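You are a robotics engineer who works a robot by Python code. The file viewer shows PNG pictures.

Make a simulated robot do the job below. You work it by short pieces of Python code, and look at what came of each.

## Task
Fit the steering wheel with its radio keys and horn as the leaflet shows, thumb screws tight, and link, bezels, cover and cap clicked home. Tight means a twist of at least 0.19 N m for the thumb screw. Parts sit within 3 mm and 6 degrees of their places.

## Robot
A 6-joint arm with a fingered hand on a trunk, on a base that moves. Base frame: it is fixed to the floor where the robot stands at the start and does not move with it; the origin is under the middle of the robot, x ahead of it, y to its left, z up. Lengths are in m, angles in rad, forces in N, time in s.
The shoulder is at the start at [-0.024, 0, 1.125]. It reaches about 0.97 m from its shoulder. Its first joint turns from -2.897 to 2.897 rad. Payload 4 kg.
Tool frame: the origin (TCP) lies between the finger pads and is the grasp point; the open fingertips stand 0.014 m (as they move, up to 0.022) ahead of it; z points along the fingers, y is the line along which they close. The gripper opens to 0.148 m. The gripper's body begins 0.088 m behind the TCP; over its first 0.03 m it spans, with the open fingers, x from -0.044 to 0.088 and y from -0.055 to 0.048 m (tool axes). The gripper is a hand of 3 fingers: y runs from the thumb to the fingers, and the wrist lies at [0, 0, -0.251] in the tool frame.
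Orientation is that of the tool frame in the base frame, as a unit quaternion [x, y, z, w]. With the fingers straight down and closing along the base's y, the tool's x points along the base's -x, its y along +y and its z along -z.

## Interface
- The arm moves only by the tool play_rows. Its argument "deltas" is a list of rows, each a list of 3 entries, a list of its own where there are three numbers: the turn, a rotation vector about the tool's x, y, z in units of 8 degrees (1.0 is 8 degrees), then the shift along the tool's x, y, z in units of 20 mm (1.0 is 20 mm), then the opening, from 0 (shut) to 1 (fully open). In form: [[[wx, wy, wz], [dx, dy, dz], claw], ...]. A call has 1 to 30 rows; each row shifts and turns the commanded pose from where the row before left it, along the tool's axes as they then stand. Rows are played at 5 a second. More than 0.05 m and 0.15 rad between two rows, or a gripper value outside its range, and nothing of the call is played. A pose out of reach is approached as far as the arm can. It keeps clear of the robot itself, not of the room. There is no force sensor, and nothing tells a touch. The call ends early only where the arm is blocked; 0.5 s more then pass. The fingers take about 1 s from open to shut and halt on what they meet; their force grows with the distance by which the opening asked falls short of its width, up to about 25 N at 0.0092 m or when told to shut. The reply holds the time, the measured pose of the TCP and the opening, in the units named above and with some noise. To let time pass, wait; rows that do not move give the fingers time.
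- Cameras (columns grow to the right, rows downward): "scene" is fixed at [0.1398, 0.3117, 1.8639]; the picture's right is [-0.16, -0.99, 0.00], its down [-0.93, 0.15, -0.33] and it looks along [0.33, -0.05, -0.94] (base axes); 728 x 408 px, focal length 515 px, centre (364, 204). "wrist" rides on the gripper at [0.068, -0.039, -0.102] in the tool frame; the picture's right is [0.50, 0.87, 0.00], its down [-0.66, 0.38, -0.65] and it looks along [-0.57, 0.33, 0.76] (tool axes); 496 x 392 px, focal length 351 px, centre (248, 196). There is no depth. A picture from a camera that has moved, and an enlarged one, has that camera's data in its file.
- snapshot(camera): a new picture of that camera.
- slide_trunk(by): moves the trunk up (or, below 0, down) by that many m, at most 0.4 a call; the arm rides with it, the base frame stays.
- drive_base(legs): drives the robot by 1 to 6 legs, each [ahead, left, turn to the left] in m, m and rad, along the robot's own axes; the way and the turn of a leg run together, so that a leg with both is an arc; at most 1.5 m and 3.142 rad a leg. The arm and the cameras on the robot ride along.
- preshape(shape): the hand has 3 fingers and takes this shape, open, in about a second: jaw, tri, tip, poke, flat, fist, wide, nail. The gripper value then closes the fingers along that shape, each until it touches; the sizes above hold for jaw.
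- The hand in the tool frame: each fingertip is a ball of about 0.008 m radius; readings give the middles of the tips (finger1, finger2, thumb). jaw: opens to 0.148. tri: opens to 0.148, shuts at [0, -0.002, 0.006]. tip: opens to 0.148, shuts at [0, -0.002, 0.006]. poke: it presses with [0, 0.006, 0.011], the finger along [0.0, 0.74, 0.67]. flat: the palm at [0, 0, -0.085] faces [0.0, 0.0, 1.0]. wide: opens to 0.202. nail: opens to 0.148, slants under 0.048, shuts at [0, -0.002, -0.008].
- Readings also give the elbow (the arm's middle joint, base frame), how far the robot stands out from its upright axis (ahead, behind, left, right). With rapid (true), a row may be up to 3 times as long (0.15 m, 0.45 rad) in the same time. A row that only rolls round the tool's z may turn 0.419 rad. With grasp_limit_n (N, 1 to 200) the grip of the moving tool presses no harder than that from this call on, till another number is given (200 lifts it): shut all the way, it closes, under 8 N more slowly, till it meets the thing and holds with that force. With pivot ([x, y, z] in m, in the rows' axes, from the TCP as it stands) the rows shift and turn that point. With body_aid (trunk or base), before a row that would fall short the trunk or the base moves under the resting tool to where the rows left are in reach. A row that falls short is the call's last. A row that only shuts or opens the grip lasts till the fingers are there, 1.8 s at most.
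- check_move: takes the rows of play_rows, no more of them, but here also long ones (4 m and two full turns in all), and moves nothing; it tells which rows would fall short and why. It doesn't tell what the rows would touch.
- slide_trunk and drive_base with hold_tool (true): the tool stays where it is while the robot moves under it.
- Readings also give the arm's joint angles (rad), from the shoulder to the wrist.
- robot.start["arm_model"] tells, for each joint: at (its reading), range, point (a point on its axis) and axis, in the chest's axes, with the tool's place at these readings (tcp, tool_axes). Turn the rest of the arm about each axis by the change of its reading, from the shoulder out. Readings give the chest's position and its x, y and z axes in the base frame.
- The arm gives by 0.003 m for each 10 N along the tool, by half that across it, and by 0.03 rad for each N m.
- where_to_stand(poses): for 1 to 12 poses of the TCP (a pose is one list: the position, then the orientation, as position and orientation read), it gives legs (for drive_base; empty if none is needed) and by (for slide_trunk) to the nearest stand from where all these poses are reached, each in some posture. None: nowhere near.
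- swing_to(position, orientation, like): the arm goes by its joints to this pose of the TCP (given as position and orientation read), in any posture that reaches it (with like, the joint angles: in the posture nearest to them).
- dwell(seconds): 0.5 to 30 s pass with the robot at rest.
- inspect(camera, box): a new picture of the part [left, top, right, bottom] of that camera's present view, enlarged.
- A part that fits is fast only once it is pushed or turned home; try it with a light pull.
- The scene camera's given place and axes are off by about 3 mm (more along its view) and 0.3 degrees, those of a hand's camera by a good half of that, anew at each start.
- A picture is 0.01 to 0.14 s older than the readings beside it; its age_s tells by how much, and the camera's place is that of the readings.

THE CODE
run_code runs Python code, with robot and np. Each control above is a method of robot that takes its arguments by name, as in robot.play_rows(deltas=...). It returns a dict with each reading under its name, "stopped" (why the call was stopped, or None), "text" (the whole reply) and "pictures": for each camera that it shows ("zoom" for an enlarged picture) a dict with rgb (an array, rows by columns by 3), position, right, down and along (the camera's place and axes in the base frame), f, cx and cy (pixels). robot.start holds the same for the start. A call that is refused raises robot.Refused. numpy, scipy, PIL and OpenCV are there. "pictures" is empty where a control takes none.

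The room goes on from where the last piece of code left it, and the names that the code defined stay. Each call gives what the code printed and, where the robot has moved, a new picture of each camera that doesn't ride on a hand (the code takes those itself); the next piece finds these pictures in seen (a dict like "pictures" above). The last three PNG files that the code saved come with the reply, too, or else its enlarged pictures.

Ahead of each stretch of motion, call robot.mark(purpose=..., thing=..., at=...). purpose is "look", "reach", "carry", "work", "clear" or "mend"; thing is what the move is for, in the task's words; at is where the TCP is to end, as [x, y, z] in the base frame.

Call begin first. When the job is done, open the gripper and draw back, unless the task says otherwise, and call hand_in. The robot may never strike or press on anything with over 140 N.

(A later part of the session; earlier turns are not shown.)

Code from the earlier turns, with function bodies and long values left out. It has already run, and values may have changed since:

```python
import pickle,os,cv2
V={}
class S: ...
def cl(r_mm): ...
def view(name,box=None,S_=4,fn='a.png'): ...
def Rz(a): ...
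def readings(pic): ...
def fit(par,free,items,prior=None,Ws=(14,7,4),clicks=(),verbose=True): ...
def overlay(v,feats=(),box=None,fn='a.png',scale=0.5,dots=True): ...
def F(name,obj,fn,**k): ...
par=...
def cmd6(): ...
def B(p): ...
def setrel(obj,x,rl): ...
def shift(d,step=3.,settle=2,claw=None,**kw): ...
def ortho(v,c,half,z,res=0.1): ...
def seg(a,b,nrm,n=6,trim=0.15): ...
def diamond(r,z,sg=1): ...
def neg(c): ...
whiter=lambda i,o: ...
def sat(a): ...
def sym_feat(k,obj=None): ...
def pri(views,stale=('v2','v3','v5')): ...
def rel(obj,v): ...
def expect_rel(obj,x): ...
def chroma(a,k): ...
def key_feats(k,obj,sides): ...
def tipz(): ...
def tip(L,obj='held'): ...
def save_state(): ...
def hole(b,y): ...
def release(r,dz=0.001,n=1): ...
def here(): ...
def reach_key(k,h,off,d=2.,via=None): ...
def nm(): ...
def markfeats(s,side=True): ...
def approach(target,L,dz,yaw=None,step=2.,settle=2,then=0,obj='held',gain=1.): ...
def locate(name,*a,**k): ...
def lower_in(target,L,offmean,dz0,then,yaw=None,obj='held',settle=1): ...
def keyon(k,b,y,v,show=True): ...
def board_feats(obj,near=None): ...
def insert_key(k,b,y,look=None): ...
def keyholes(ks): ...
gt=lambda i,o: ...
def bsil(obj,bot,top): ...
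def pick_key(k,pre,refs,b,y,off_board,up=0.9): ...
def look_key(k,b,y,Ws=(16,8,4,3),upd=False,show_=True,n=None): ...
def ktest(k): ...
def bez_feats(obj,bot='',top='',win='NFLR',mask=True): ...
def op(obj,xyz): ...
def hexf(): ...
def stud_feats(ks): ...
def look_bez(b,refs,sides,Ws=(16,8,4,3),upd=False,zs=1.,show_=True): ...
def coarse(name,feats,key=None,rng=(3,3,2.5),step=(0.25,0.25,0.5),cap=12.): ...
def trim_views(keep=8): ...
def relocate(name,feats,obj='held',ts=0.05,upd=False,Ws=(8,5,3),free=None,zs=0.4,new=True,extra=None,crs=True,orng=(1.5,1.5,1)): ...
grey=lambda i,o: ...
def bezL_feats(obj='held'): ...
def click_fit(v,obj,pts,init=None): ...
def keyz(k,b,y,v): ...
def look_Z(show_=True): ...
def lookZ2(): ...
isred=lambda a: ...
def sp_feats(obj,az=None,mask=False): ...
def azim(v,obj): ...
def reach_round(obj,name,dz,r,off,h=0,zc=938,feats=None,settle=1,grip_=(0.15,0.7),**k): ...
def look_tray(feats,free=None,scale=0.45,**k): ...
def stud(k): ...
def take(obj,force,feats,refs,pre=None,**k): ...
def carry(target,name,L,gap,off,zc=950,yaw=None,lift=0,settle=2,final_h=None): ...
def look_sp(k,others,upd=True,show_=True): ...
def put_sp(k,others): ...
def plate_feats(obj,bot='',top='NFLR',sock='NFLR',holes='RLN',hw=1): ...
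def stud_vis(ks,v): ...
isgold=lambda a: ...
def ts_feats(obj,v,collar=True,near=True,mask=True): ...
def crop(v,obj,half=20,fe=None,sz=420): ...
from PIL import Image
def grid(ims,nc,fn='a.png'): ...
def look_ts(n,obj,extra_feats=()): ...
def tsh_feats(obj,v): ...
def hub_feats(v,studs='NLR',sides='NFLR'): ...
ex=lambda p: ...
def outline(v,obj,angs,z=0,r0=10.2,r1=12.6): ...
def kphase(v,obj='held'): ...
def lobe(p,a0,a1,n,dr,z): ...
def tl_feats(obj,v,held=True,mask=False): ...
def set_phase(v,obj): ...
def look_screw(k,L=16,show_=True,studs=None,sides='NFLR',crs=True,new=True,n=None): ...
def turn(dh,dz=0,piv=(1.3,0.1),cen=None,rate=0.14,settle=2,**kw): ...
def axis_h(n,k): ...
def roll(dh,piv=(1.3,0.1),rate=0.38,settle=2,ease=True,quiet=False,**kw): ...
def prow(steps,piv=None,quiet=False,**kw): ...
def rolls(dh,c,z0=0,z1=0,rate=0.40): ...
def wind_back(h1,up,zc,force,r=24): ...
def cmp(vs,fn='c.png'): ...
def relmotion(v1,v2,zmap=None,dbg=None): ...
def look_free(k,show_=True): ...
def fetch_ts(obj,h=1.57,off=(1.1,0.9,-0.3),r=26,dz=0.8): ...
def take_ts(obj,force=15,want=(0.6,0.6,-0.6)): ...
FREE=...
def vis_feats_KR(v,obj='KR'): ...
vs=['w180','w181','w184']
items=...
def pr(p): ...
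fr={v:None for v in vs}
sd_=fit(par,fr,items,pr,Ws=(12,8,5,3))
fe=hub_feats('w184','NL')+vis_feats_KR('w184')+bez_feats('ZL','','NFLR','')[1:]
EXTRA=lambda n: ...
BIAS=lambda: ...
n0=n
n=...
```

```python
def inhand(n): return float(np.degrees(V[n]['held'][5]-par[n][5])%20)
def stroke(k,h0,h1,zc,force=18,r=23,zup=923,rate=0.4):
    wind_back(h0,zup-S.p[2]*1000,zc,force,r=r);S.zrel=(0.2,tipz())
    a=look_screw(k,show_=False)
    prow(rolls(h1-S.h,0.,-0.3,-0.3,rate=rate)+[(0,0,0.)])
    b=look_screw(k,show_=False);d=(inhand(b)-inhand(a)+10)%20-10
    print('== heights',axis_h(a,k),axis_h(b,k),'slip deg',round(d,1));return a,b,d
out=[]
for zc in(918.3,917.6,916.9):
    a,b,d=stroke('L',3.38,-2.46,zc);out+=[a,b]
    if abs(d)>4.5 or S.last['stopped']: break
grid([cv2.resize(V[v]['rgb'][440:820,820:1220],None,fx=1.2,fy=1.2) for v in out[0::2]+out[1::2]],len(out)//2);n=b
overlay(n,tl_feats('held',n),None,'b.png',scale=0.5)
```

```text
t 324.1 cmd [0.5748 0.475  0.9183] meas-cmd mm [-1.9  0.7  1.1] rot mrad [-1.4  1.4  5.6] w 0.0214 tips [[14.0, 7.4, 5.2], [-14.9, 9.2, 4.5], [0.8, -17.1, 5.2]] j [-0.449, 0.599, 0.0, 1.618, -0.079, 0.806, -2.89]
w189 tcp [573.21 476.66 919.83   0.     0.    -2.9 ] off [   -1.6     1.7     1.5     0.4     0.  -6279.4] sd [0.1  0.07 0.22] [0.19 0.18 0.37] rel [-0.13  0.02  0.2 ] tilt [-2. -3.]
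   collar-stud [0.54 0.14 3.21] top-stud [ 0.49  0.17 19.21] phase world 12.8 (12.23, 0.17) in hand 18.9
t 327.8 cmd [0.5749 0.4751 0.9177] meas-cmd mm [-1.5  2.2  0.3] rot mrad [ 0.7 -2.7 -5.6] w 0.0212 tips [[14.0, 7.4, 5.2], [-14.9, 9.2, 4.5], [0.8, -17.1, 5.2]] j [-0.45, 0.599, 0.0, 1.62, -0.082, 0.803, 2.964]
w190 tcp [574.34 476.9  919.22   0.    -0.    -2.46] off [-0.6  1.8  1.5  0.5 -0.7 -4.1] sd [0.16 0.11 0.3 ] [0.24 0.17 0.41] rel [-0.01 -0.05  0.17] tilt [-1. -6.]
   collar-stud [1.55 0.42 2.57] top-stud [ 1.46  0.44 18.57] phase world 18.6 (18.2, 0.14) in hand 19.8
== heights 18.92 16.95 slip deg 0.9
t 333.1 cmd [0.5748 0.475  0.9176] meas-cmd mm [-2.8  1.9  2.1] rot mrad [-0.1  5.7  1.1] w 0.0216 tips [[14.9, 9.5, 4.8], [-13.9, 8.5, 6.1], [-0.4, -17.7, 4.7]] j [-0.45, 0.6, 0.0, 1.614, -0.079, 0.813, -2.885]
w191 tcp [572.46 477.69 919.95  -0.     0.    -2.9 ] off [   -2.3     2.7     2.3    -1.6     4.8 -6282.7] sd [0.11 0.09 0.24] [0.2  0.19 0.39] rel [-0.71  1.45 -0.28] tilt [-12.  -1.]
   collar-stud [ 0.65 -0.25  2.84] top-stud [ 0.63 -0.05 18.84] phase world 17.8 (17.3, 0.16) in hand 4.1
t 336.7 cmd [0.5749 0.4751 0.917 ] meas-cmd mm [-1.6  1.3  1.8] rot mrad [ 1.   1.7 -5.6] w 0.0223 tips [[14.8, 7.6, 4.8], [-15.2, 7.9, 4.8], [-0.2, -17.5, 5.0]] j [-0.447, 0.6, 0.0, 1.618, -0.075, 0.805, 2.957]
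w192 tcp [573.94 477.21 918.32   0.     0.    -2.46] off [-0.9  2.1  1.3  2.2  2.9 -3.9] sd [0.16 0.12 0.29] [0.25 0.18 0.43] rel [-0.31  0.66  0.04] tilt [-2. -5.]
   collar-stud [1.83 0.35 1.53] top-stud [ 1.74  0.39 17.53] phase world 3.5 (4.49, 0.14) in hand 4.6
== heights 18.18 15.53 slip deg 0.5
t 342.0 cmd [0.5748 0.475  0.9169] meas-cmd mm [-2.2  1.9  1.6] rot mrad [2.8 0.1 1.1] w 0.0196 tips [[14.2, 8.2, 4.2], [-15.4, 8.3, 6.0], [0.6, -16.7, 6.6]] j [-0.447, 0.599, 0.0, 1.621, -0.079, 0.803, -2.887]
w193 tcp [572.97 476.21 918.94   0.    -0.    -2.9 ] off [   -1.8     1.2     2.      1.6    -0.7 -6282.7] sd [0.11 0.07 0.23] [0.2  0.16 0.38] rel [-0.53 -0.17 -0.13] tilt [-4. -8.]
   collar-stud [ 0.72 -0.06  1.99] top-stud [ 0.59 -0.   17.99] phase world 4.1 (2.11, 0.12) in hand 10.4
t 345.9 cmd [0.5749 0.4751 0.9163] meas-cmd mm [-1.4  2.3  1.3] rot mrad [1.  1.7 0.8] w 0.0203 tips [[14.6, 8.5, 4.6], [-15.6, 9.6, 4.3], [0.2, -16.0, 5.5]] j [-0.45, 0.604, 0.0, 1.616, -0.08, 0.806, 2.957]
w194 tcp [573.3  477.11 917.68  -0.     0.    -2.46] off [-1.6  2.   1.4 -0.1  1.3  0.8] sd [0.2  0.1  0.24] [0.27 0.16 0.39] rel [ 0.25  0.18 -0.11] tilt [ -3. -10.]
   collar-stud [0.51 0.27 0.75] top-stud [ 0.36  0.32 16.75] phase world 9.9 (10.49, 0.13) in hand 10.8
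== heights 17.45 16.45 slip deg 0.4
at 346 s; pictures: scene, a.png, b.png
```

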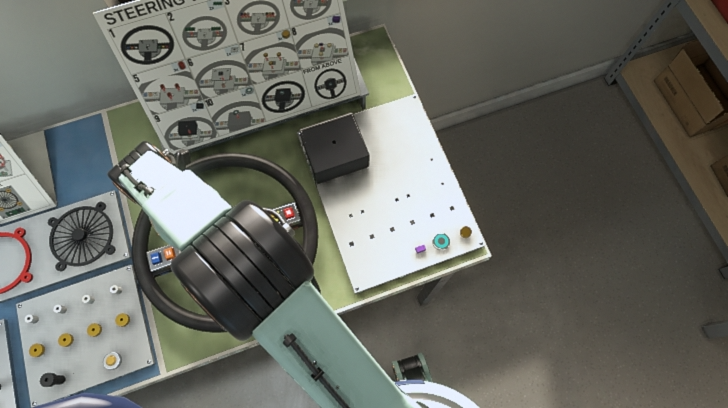

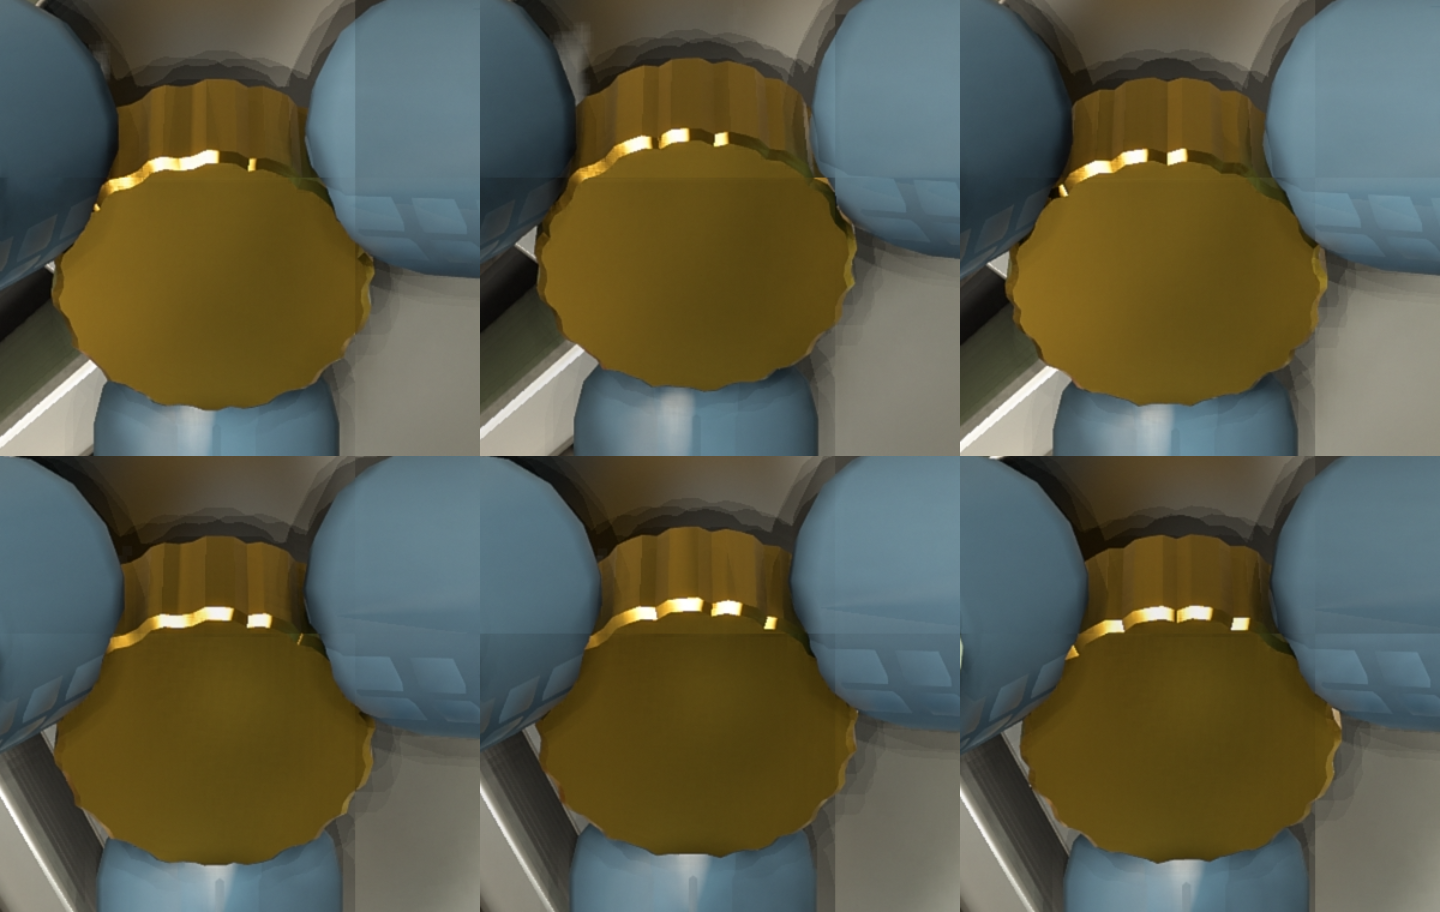

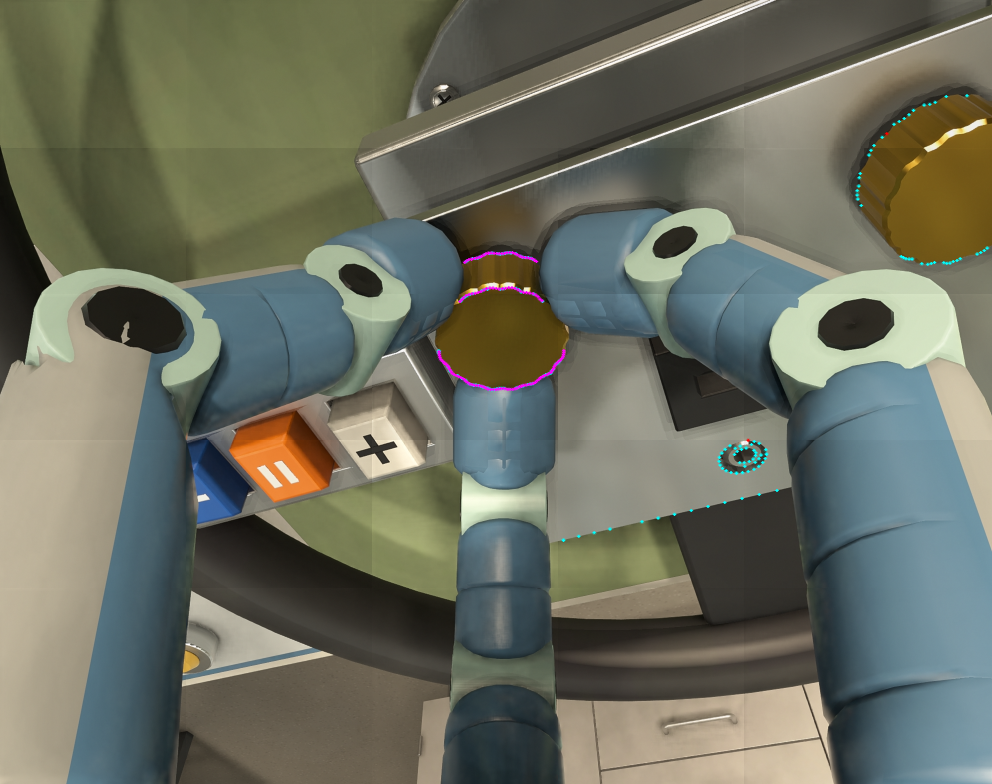

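```python
def lag(n):
    d=(par[n][5]-V[n]['c6'][5]+np.pi)%(2*np.pi)-np.pi;a=np.mean([(x[5]-V[n]['c6'][5]+np.pi)%(2*np.pi)-np.pi for x in V[n]['rd']]);return round(d*1e3,1),round(a*1e3,1)
wind_back(2.7,923-S.p[2]*1000,916.0,200,r=23);S.zrel=(0.2,tipz())
a=look_screw('L',show_=False);out=[a]
prow([(-0.135,-0.3,0.)]+[(-0.37,0,0.)]*6+[(-0.14,-0.1,0.)]*2+[(-0.1,0,0.)]*3+[(0,0,0.)])
for i in range(4):
    b=look_screw('L',show_=False);out.append(b);d=(inhand(b)-inhand(out[-2])+10)%20-10;print('== h',round(S.h,2),'lag',lag(b),'slip',round(d,1),'height',axis_h(b,'L'))
    if min(lag(b))>10 or abs(d)>4 or i==3: break
    prow([(-0.1,0,0.)]*4+[(-0.06,0,0.)]*2+[(0,0,0.)])
n=b;grid([cv2.resize(V[v]['rgb'][440:820,820:1220],None,fx=1.2,fy=1.2) for v in out],3)
overlay(n,tl_feats('held',n),None,'b.png',scale=0.5)
```

```text
t 351.3 cmd [0.5745 0.4749 0.916 ] meas-cmd mm [-3.2  1.4  1.6] rot mrad [ 0.9 -1.8  1. ] w 0.0217 tips [[13.6, 8.1, 4.4], [-14.0, 8.4, 4.8], [-0.2, -17.6, 5.3]] j [-0.45, 0.599, 0.0, 1.625, -0.082, 0.798, -2.203]
w195 tcp [571.06 477.24 917.19   0.    -0.     2.7 ] off [-3.4  2.4  1.2  0.7 -2.   2. ] sd [0.11 0.14 0.16] [0.15 0.27 0.36] rel [-1.7  -0.28 -0.14] tilt [-6. -2.]
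   collar-stud [-0.1   0.18  0.23] top-stud [-0.14  0.28 16.23] phase world 10.2 (10.62, 0.17) in hand 15.4
t 354.1 cmd [0.5744 0.4757 0.9155] meas-cmd mm [-1.2  0.7  0.6] rot mrad [ 3.3 -5.   0.3] w 0.0214 tips [[13.6, 8.1, 4.4], [-13.1, 10.6, 4.9], [-0.3, -16.6, 4.5]] j [-0.45, 0.6, 0.0, 1.623, -0.082, 0.796, 0.733]
w196 tcp [574.55 477.23 917.51   0.    -0.    -0.23] off [ 0.2  1.5  2.   1.3 -4.5  0.5] sd [0.17 0.19 0.25] [0.22 0.27 0.39] rel [-0.3  -0.42 -0.23] tilt [12. -4.]
   collar-stud [1.37 0.59 0.45] top-stud [ 1.3   0.39 16.45] phase world 7.6 (5.55, 0.15) in hand 1.1
== h -0.24 lag (np.float64(0.5), np.float64(0.2)) slip 5.7 height 16.45
at 354 s; pictures: scene, a.png, b.png
```

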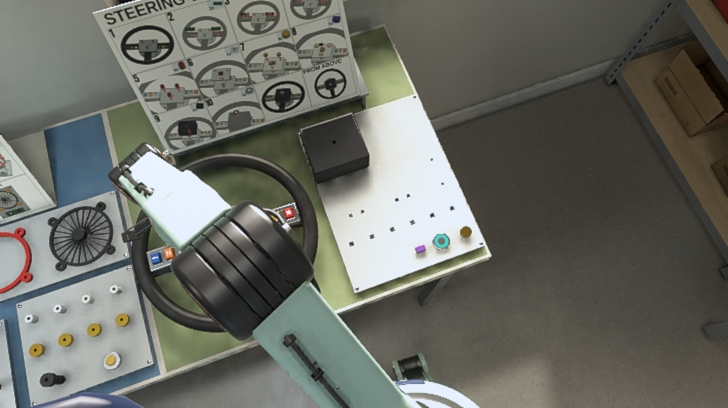

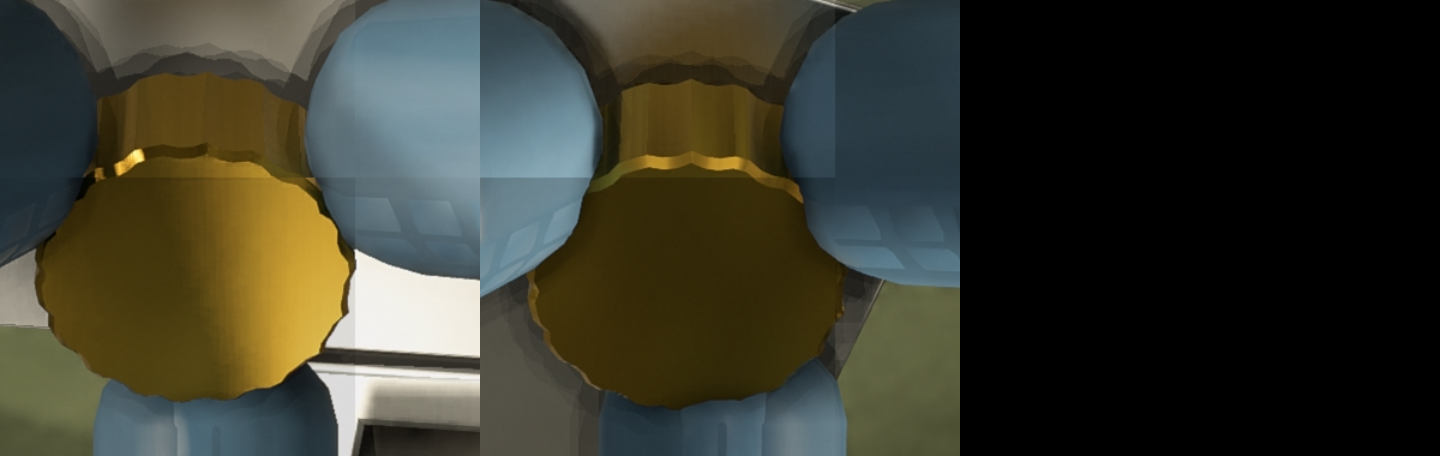

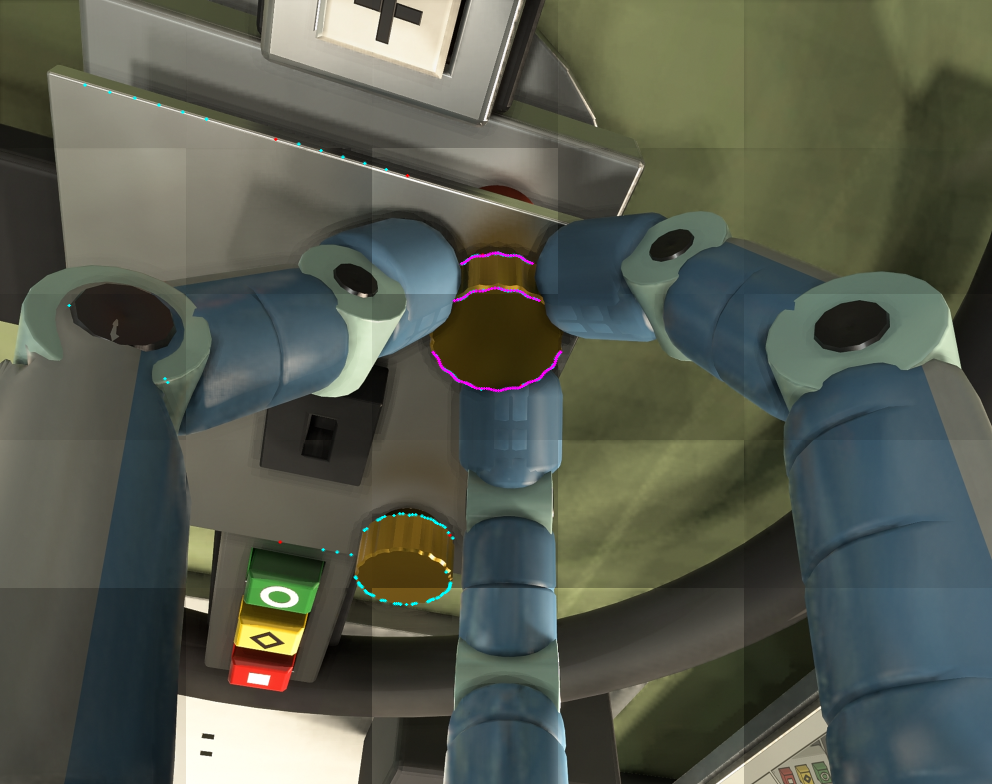

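```python
def finish(k,steps=3,stop=10):
    out=[S.lastview]
    for i in range(steps):
        prow([(-0.09,0,0.)]*4+[(-0.05,0,0.)]*2+[(0,0,0.)])
        b=look_screw(k,show_=False);out.append(b);d=(inhand(b)-inhand(out[-2])+10)%20-10
        print('== h',round(S.h,2),'lag',lag(b),'slip',round(d,1),'height',axis_h(b,k))
        if min(lag(b))>stop or abs(d)>4: break
    grid([cv2.resize(V[v]['rgb'][440:820,820:1220],None,fx=1.2,fy=1.2) for v in out],len(out))
    overlay(b,tl_feats('held',b),None,'b.png',scale=0.5);return b
n=finish('L')
```

```text
t 356.0 cmd [0.5746 0.4757 0.9155] meas-cmd mm [-0.8  0.1  1.5] rot mrad [-1.2 -2.6 -0.4] w 0.0214 tips [[15.0, 8.1, 4.5], [-13.1, 10.6, 4.9], [-0.3, -16.6, 4.5]] j [-0.449, 0.602, 0.0, 1.621, -0.08, 0.798, 1.194]
w197 tcp [572.42 475.01 916.07   0.    -0.    -0.7 ] off [-2.2 -0.7  0.6  0.9 -3.4 -1.8] sd [0.12 0.14 0.2 ] [0.16 0.23 0.35] rel [-0.47  0.55  0.2 ] tilt [ 7. -2.]
   collar-stud [-0.41 -0.65 -0.55] top-stud [-0.44 -0.77 15.45] phase world 6.4 (5.88, 0.13) in hand 6.4
== h -0.7 lag (np.float64(-1.8), np.float64(-0.0)) slip 5.3 height 16.58
at 356 s; pictures: scene, a.png, b.png
```

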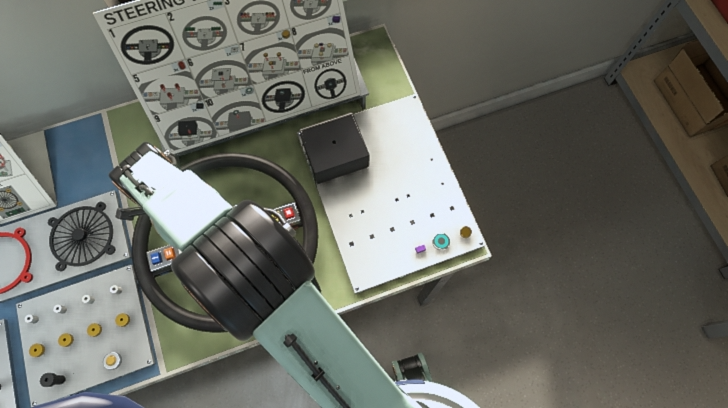

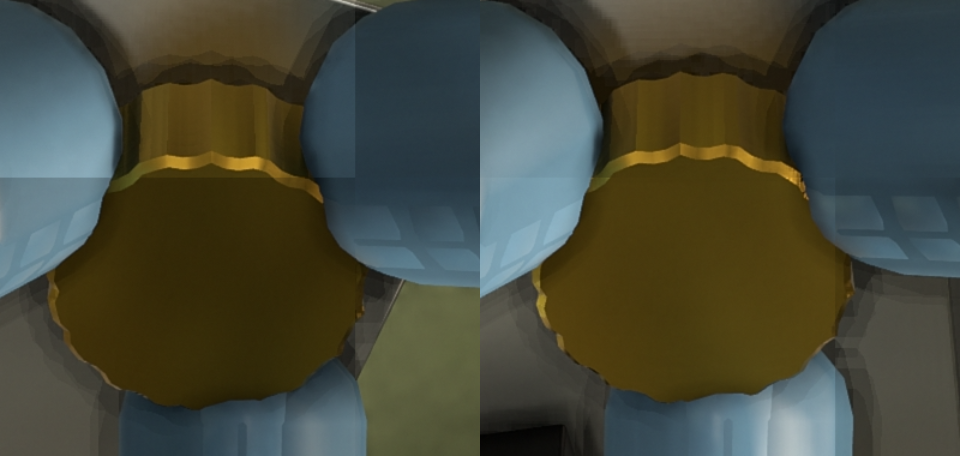

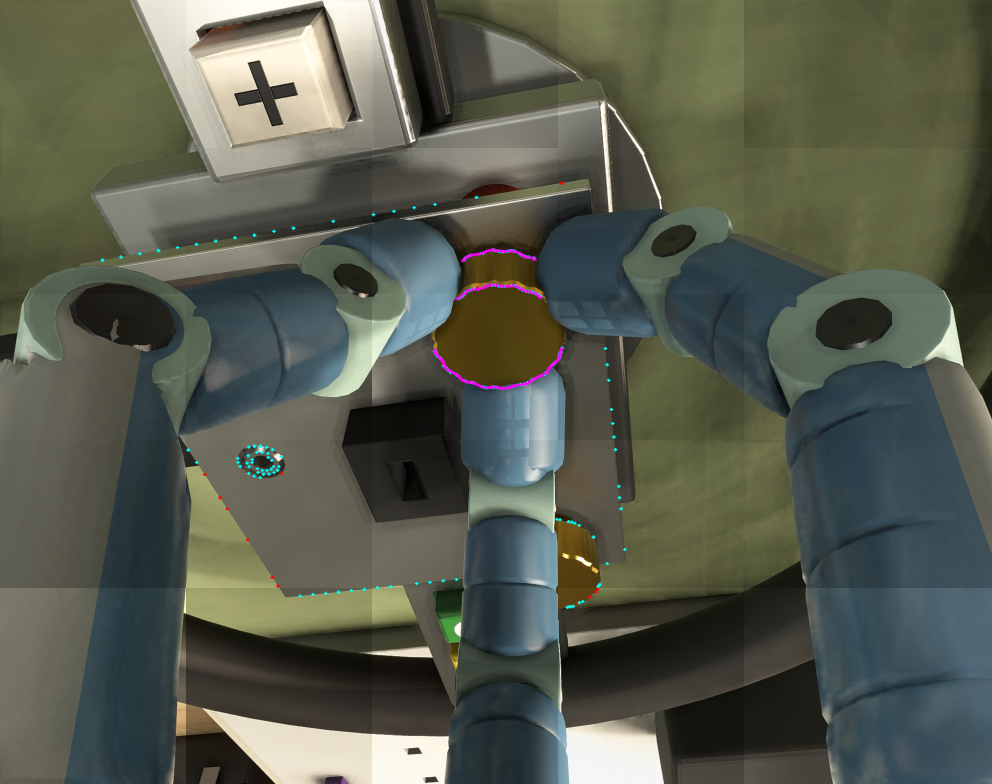

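```python
def profile(v,pose,a0,a1,kind):
    par['tmpK']=pose.copy();par['tmpK'][5]=0;az=azim(v,'tmpK');an=az+np.radians(np.arange(a0,a1,0.5))
    z={'far':-0.5,'bot':-par['tl'][3]}[kind]
    a,rr=outline(v,'tmpK',an,z=z,r0=10.9,r1=12.6);g=chroma(a,'gold');g=cv2.GaussianBlur(g,(0,0),0.8)
    lo=g[:,-4:].mean(1,keepdims=True);hi=g[:,:5].mean(1,keepdims=True);r=rr[0]+0.04*np.clip((g-lo)/(hi-lo+1e-6),0,1).sum(1)
    return an,r,(hi-lo)[:,0]
import matplotlib;matplotlib.use('Agg');import matplotlib.pyplot as plt
def plotprof(vs,fn='a.png'):
    fig,ax=plt.subplots(len(vs),2,figsize=(16,2.0*len(vs)),gridspec_kw={'width_ratios':[2,1]})
    for i,v in enumerate(vs):
        for j,(a0,a1,k) in enumerate(((100,260,'far'),(-40,40,'bot'))):
            an,r,c=profile(v,V[v]['held'],a0,a1,k);ax[i,j].plot(np.arange(a0,a1,0.5),r);ax[i,j].set_title(v+' h=%.1f deg'%np.degrees(V[v]['c6'][5]),fontsize=8);ax[i,j].set_ylim(11.1,12.4);ax[i,j].grid()
    plt.tight_layout();plt.savefig(fn,dpi=90);plt.close()
plotprof(['w195','w196','w197','w177','w178','w179','w180'])
Image.fromarray(np.hstack([cv2.resize(V[v]['rgb'][480:800,850:1150],None,fx=2,fy=2,interpolation=cv2.INTER_CUBIC) for v in('w195','w196','w197')])).save('b.png')
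```

```text
Traceback (most recent call last):
  File "code157", line 7, in <module>
    import matplotlib;matplotlib.use('Agg');import matplotlib.pyplot as plt
    ^^^^^^^^^^^^^^^^^
ModuleNotFoundError: No module named 'matplotlib'
at 356 s; pictures: none, as the robot has not moved
```

```python
def plotprof(vs,fn='a.png'):
    rows=[]
    for v in vs:
        im=np.full((130,1500,3),255,np.uint8);x0=0
        for a0,a1,k in((100,260,'far'),(-40,40,'bot')):
            an,r,c=profile(v,V[v]['held'],a0,a1,k);x=x0+np.arange(len(r))*3
            for t in range(0,a1-a0+1,20): cv2.line(im,(x0+t*6,0),(x0+t*6,130),(210,210,210),1)
            cv2.polylines(im,[np.c_[x,np.clip(65-(r-np.median(r))*130,0,129)].astype(np.int32)],False,(0,0,0),1,cv2.LINE_AA);x0+=1000
        cv2.putText(im,v+' h=%.1f'%np.degrees(V[v]['c6'][5]),(3,12),0,0.45,(200,0,0),1);rows.append(im)
    Image.fromarray(np.vstack(rows)).save(fn)
plotprof(['w195','w196','w197','w177','w178','w179','w180'])
Image.fromarray(np.hstack([cv2.resize(V[v]['rgb'][480:800,850:1150],None,fx=2,fy=2,interpolation=cv2.INTER_CUBIC) for v in('w195','w196','w197')])).save('b.png')
```

```text
at 356 s; pictures: a.png, b.png
```

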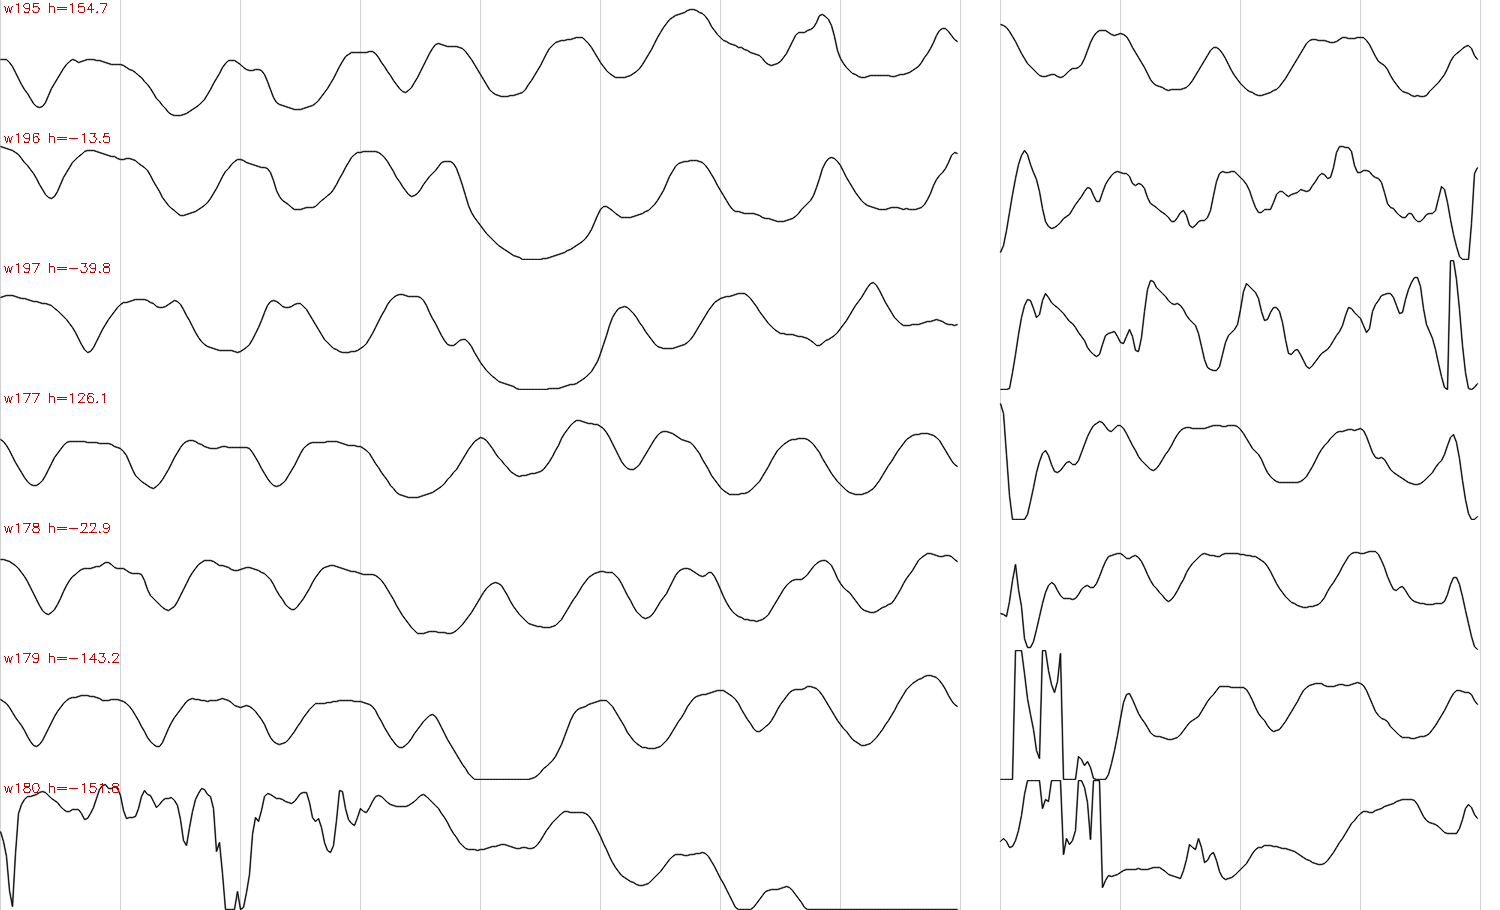

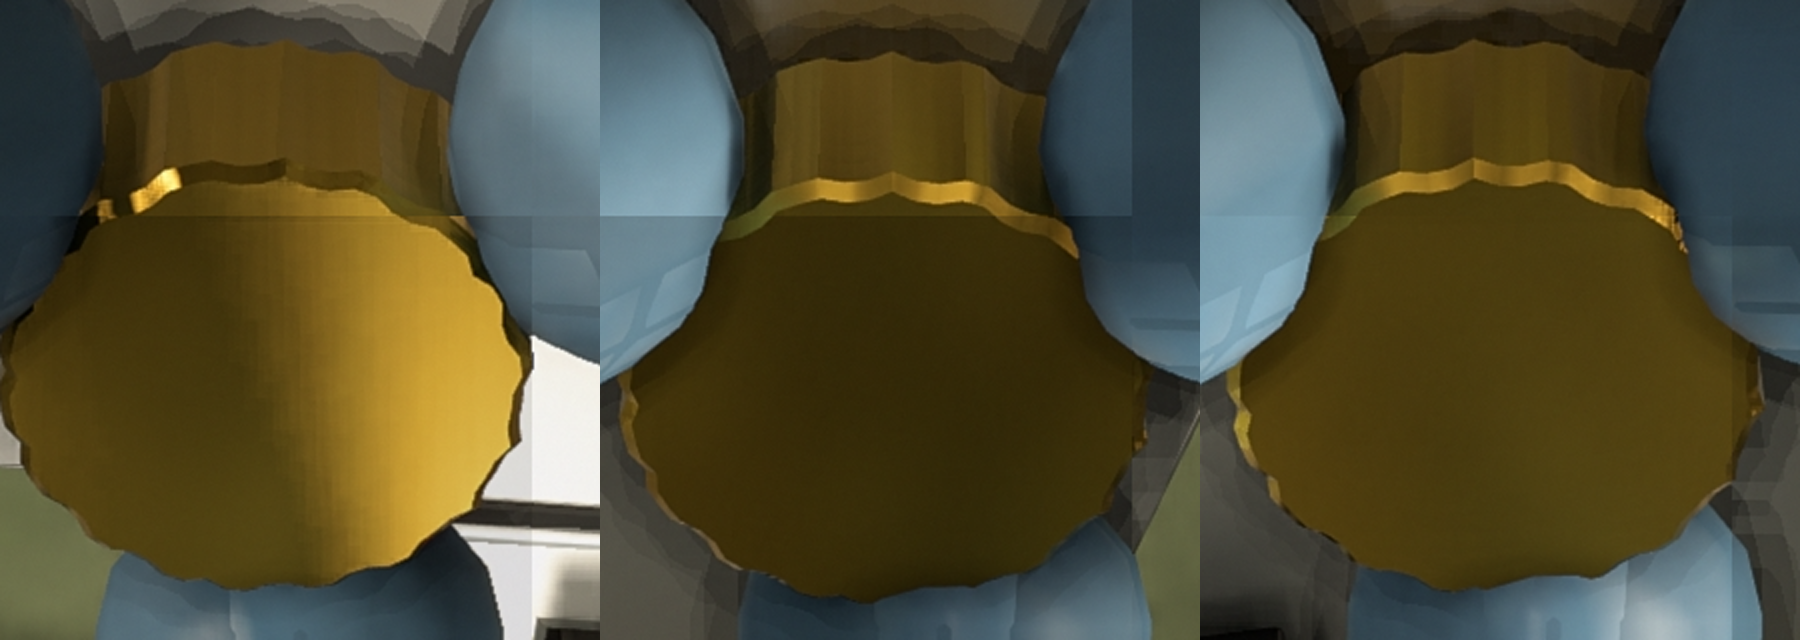

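```python
n1=n
prow([(-0.06,0,0.)]*3+[(-0.03,0,0.)]*4+[(0,0,0.)])
n=look_screw('L',show_=False);print('lag',lag(n))
plotprof(['w196',n1,n]);cmp([n1,n],'b.png')
```

```text
t 358.1 cmd [0.5747 0.4757 0.9155] meas-cmd mm [-1.   0.5  1.4] rot mrad [-5.5 -3.1  5. ] w 0.0218 tips [[13.8, 7.8, 4.6], [-13.1, 10.6, 4.9], [-0.3, -16.6, 4.5]] j [-0.45, 0.604, 0.0, 1.618, -0.086, 0.803, 1.492]
w198 tcp [572.63 476.21 916.78  -0.    -0.    -0.99] off [-2.1  0.5  1.3 -3.8 -0.8  5.7] sd [0.13 0.2  0.19] [0.18 0.27 0.36] rel [-0.25  0.39  0.14] tilt [ 4. -6.]
   collar-stud [0.06 0.2  0.09] top-stud [-0.03  0.14 16.09] phase world 11.1 (9.42, 0.14) in hand 7.8
lag (np.float64(5.7), np.float64(5.6))
at 358 s; pictures: scene, a.png, b.png
```

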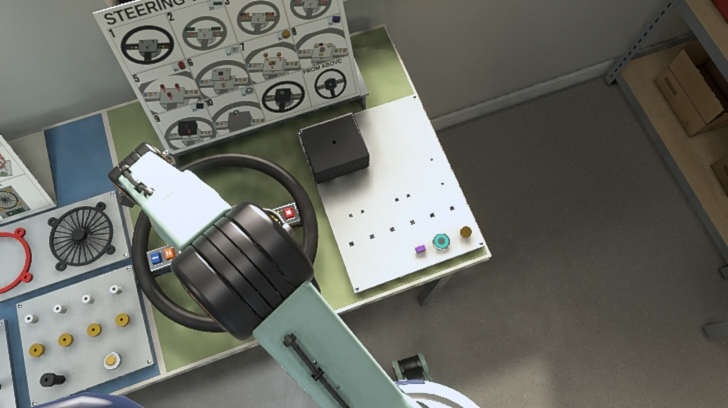

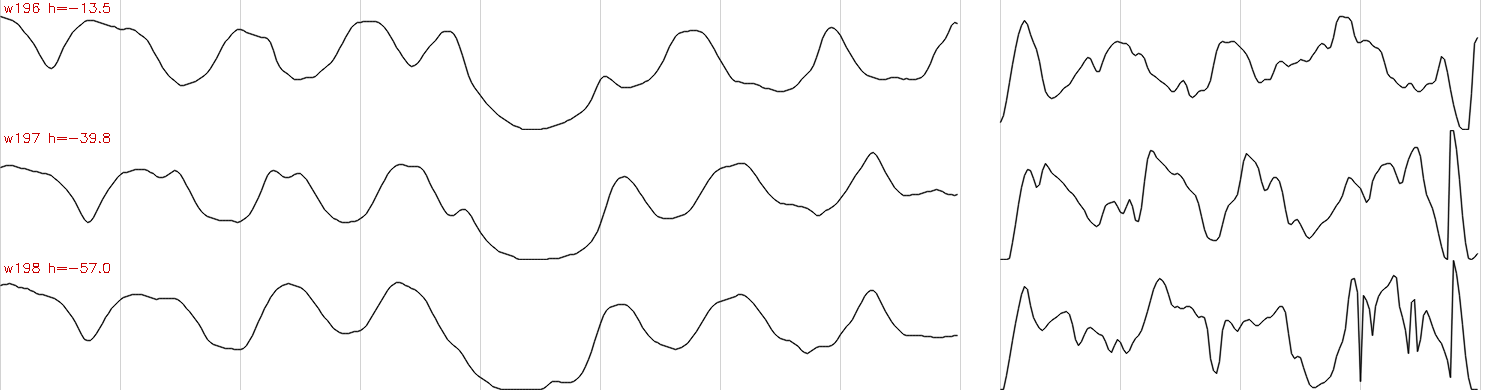

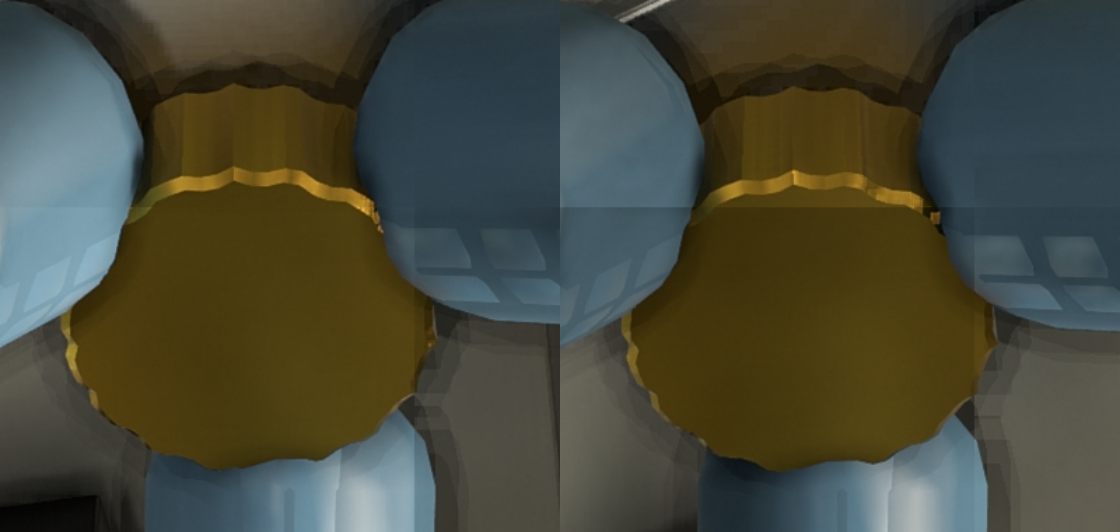

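```python
n1=n
prow([(-0.07,0,0.)]*3+[(-0.035,0,0.)]*4+[(0,0,0.)])
n=look_screw('L',show_=False);print('lag',lag(n))
plotprof(['w197',n1,n]);cmp([n1,n],'b.png')
```

```text
t 360.2 cmd [0.5748 0.4756 0.9155] meas-cmd mm [-1.6  2.2  1.1] rot mrad [-4.  -0.1  7.3] w 0.0214 tips [[13.9, 7.4, 4.9], [-11.5, 12.0, 4.8], [-0.3, -15.6, 4.9]] j [-0.452, 0.604, 0.0, 1.616, -0.086, 0.803, 1.84]
w199 tcp [573.07 476.88 916.63  -0.     0.    -1.34] off [-1.8  1.3  1.1 -3.8  0.   7.8] sd [0.16 0.19 0.2 ] [0.23 0.26 0.36] rel [ 0.25 -0.26  0.18] tilt [-3. -5.]
   collar-stud [ 0.11  0.03 -0.02] top-stud [ 0.03  0.09 15.98] phase world 4.1 (0.86, 0.18) in hand 0.7
lag (np.float64(7.8), np.float64(7.9))
at 360 s; pictures: scene, a.png, b.png
```

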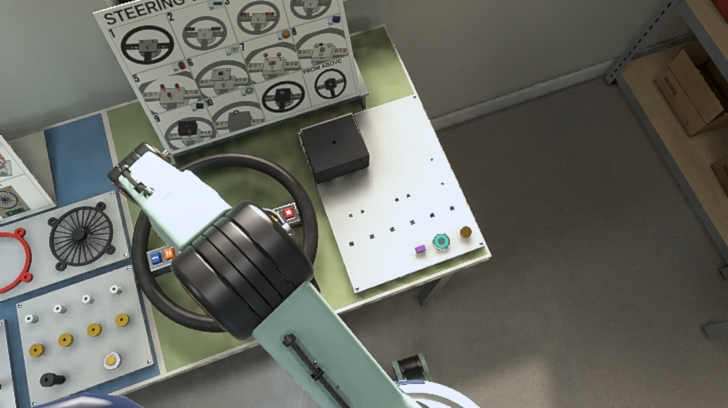

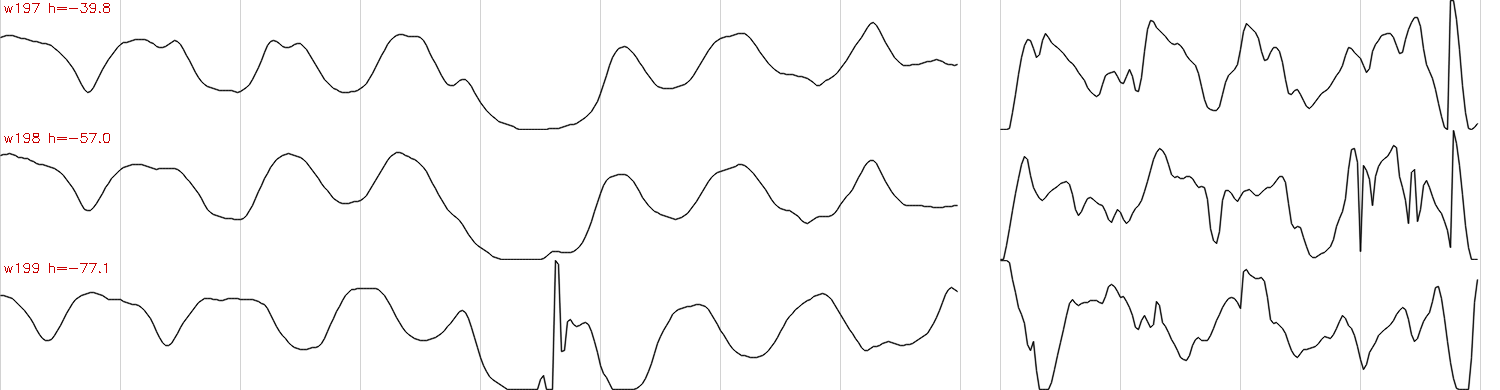

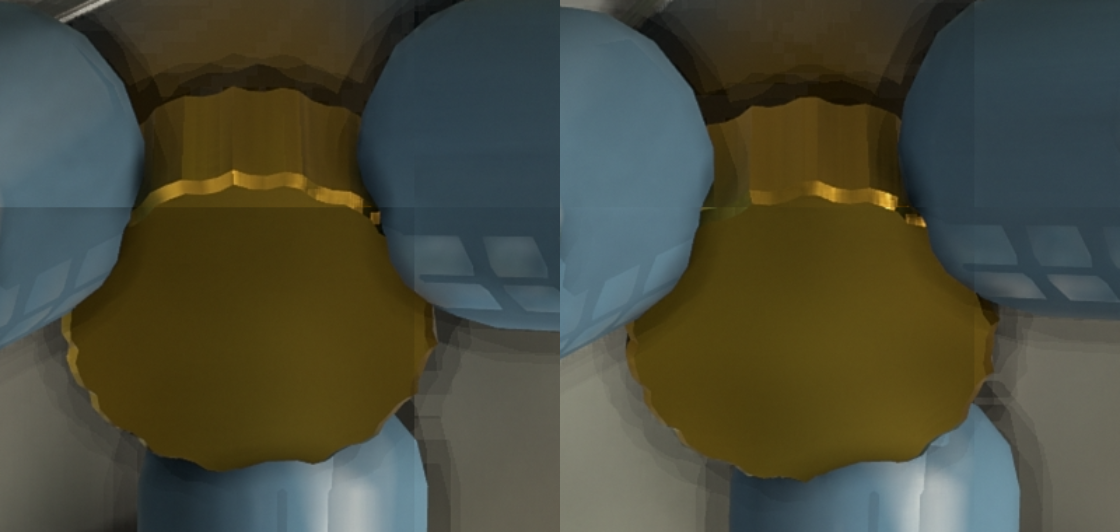

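```python
n1=n
prow([(-0.03,0,0.)]*6+[(0,0,0.)])
n=look_screw('L',show_=False);print('lag',lag(n))
plotprof(['w198',n1,n]);cmp([n1,n],'b.png');overlay(n,[],None,'c.png',scale=0.5)
```

```text
t 362.1 cmd [0.5749 0.4755 0.9155] meas-cmd mm [-4.3  4.3  3.5] rot mrad [ 1.9 -2.1  0.8] w 0.0055 tips [[-11.0, 3.1, -6.3], [-9.6, -11.3, 0.8], [-0.5, -14.7, 5.4]] j [-0.454, 0.6, 0.0, 1.62, -0.079, 0.803, 2.025]
w200 tcp [572.24 481.45 917.7    0.    -0.    -1.53] off [-2.6  5.9  2.2  1.3 -1.8 -0.3] sd [0.11 0.12 0.26] [0.35 0.35 0.65] rel [2.83 0.97 0.21] tilt [ 1. -4.]
   collar-stud [0.54 2.19 1.09] top-stud [ 0.48  2.17 17.09] phase world 8.6 (6.68, 0.07) in hand 16.0
lag (np.float64(-0.3), np.float64(0.4))
at 362 s; pictures: scene, a.png, b.png, c.png
```

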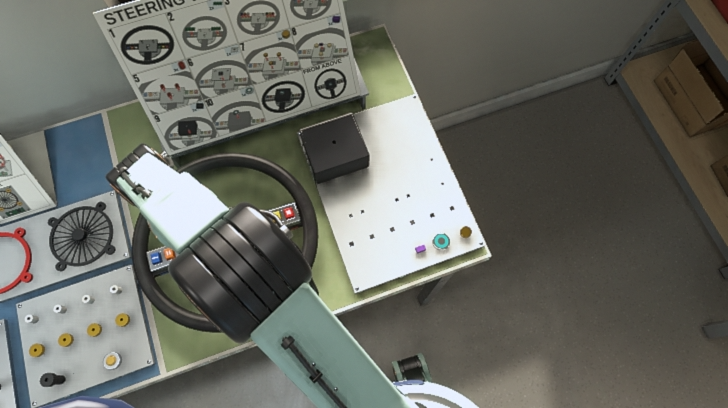

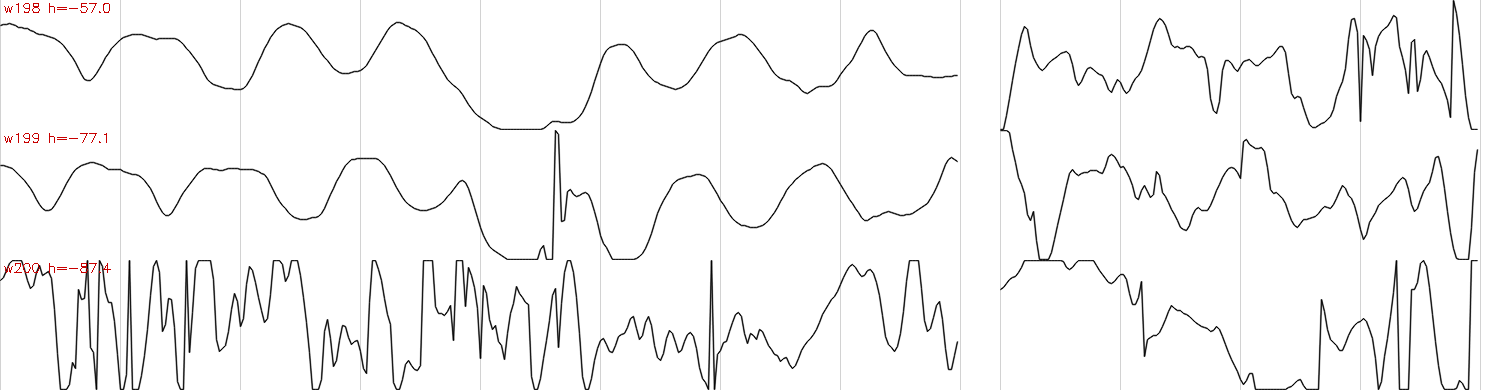

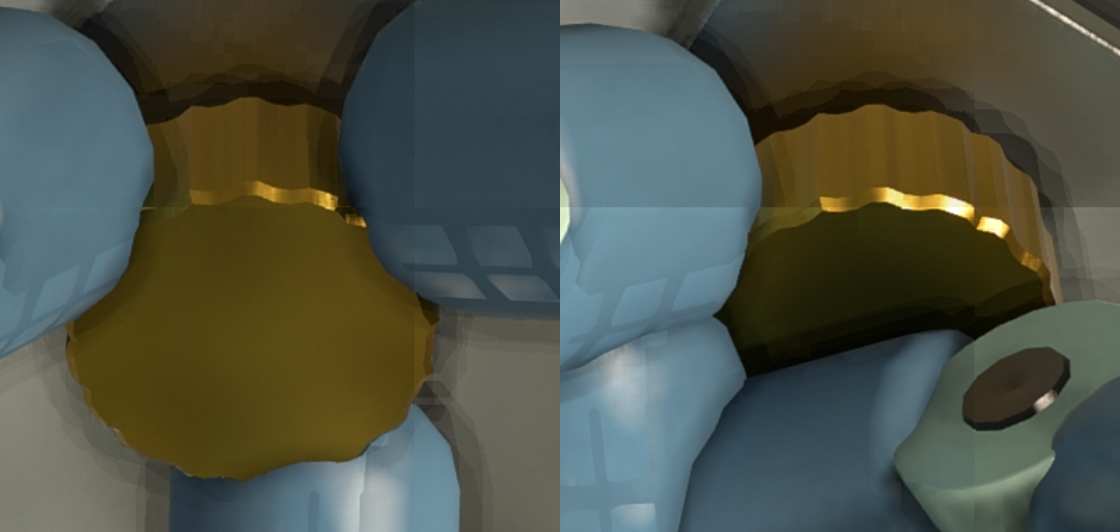

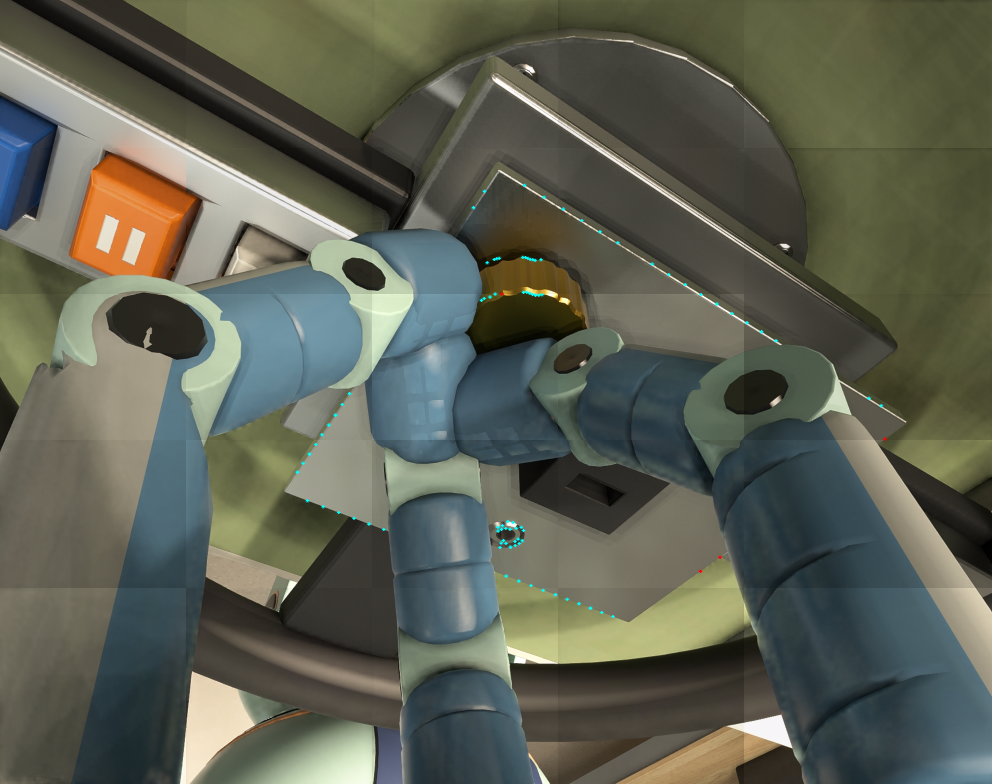

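```python
robot.mark(purpose='mend',thing='thumb screw',at=B(stud('L')+[0,0,28]))
prow([(0,4,cl(16)),(0,5,cl(22)),(0,3,cl(23)),(0,0,cl(23)),(0,0,cl(23))])
def look_knob(k,obj,fn='a.png'):
    n=nm();view(n,fn=None);V[n]['c6']=cmd6();V[n]['rd']=readings(V[n]);V[n]['tipz']=tipz();trim_views()
    a,b=V[n]['rd'];par[n]=(a+b)/2
    fx=hub_feats(n,''.join(s for s in FREE if s!=k))+EXTRA(n);coarse(n,fx+ts_feats(obj,n,collar=False));set_phase(n,obj)
    fe=tl_feats(obj,n,False,mask=False)+fx
    relocate(n,fe,obj=None,new=False,crs=False,Ws=(7,5,3),free={obj:[2,5]});V[n]['held']=par[obj].copy()
    print('phase world',round(np.degrees(par[obj][5])%20,1),'lag',lag(n))
    if fn: overlay(n,fe,None,fn,scale=0.5)
    return n
par['KL']=np.r_[stud('L')+[0,0,16.1],0,0,0]
n=look_knob('L','KL');plotprof(['w198','w199',n],'b.png')
```

```text
t 363.3 cmd [0.5749 0.4755 0.9275] meas-cmd mm [-1.5  2.   2.5] rot mrad [ 1.9 -2.1  0.8] w 0.0316 tips [[22.4, 12.1, 5.8], [-19.9, 11.6, 5.9], [0.0, -23.5, 6.6]] j [-0.452, 0.581, 0.0, 1.614, -0.079, 0.824, 2.021]
w201/tfar 50/70 0.4; w201/tbot 19/30 0.5; w201/tnear 19/30 0.5; w201/psil 20/96 0.7; w201/kfar 44/70 0.4; w201/kbot 30/40 0.7
w201 tcp [  572.17   477.07   929.29     3.07    -0.78 -1525.08] sd [0.15 0.11 0.19] off [-2.7  1.5  1.8  3.1 -0.8 -0.1] rd-vis [0.6 0.  0.7]
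  KL [ 572.86  476.49  916.96    0.      0.   -136.9 ] sd [0.205 0.035]
phase world 12.2 lag (np.float64(-0.1), np.float64(0.9))
at 363 s; pictures: scene, a.png, b.png
```

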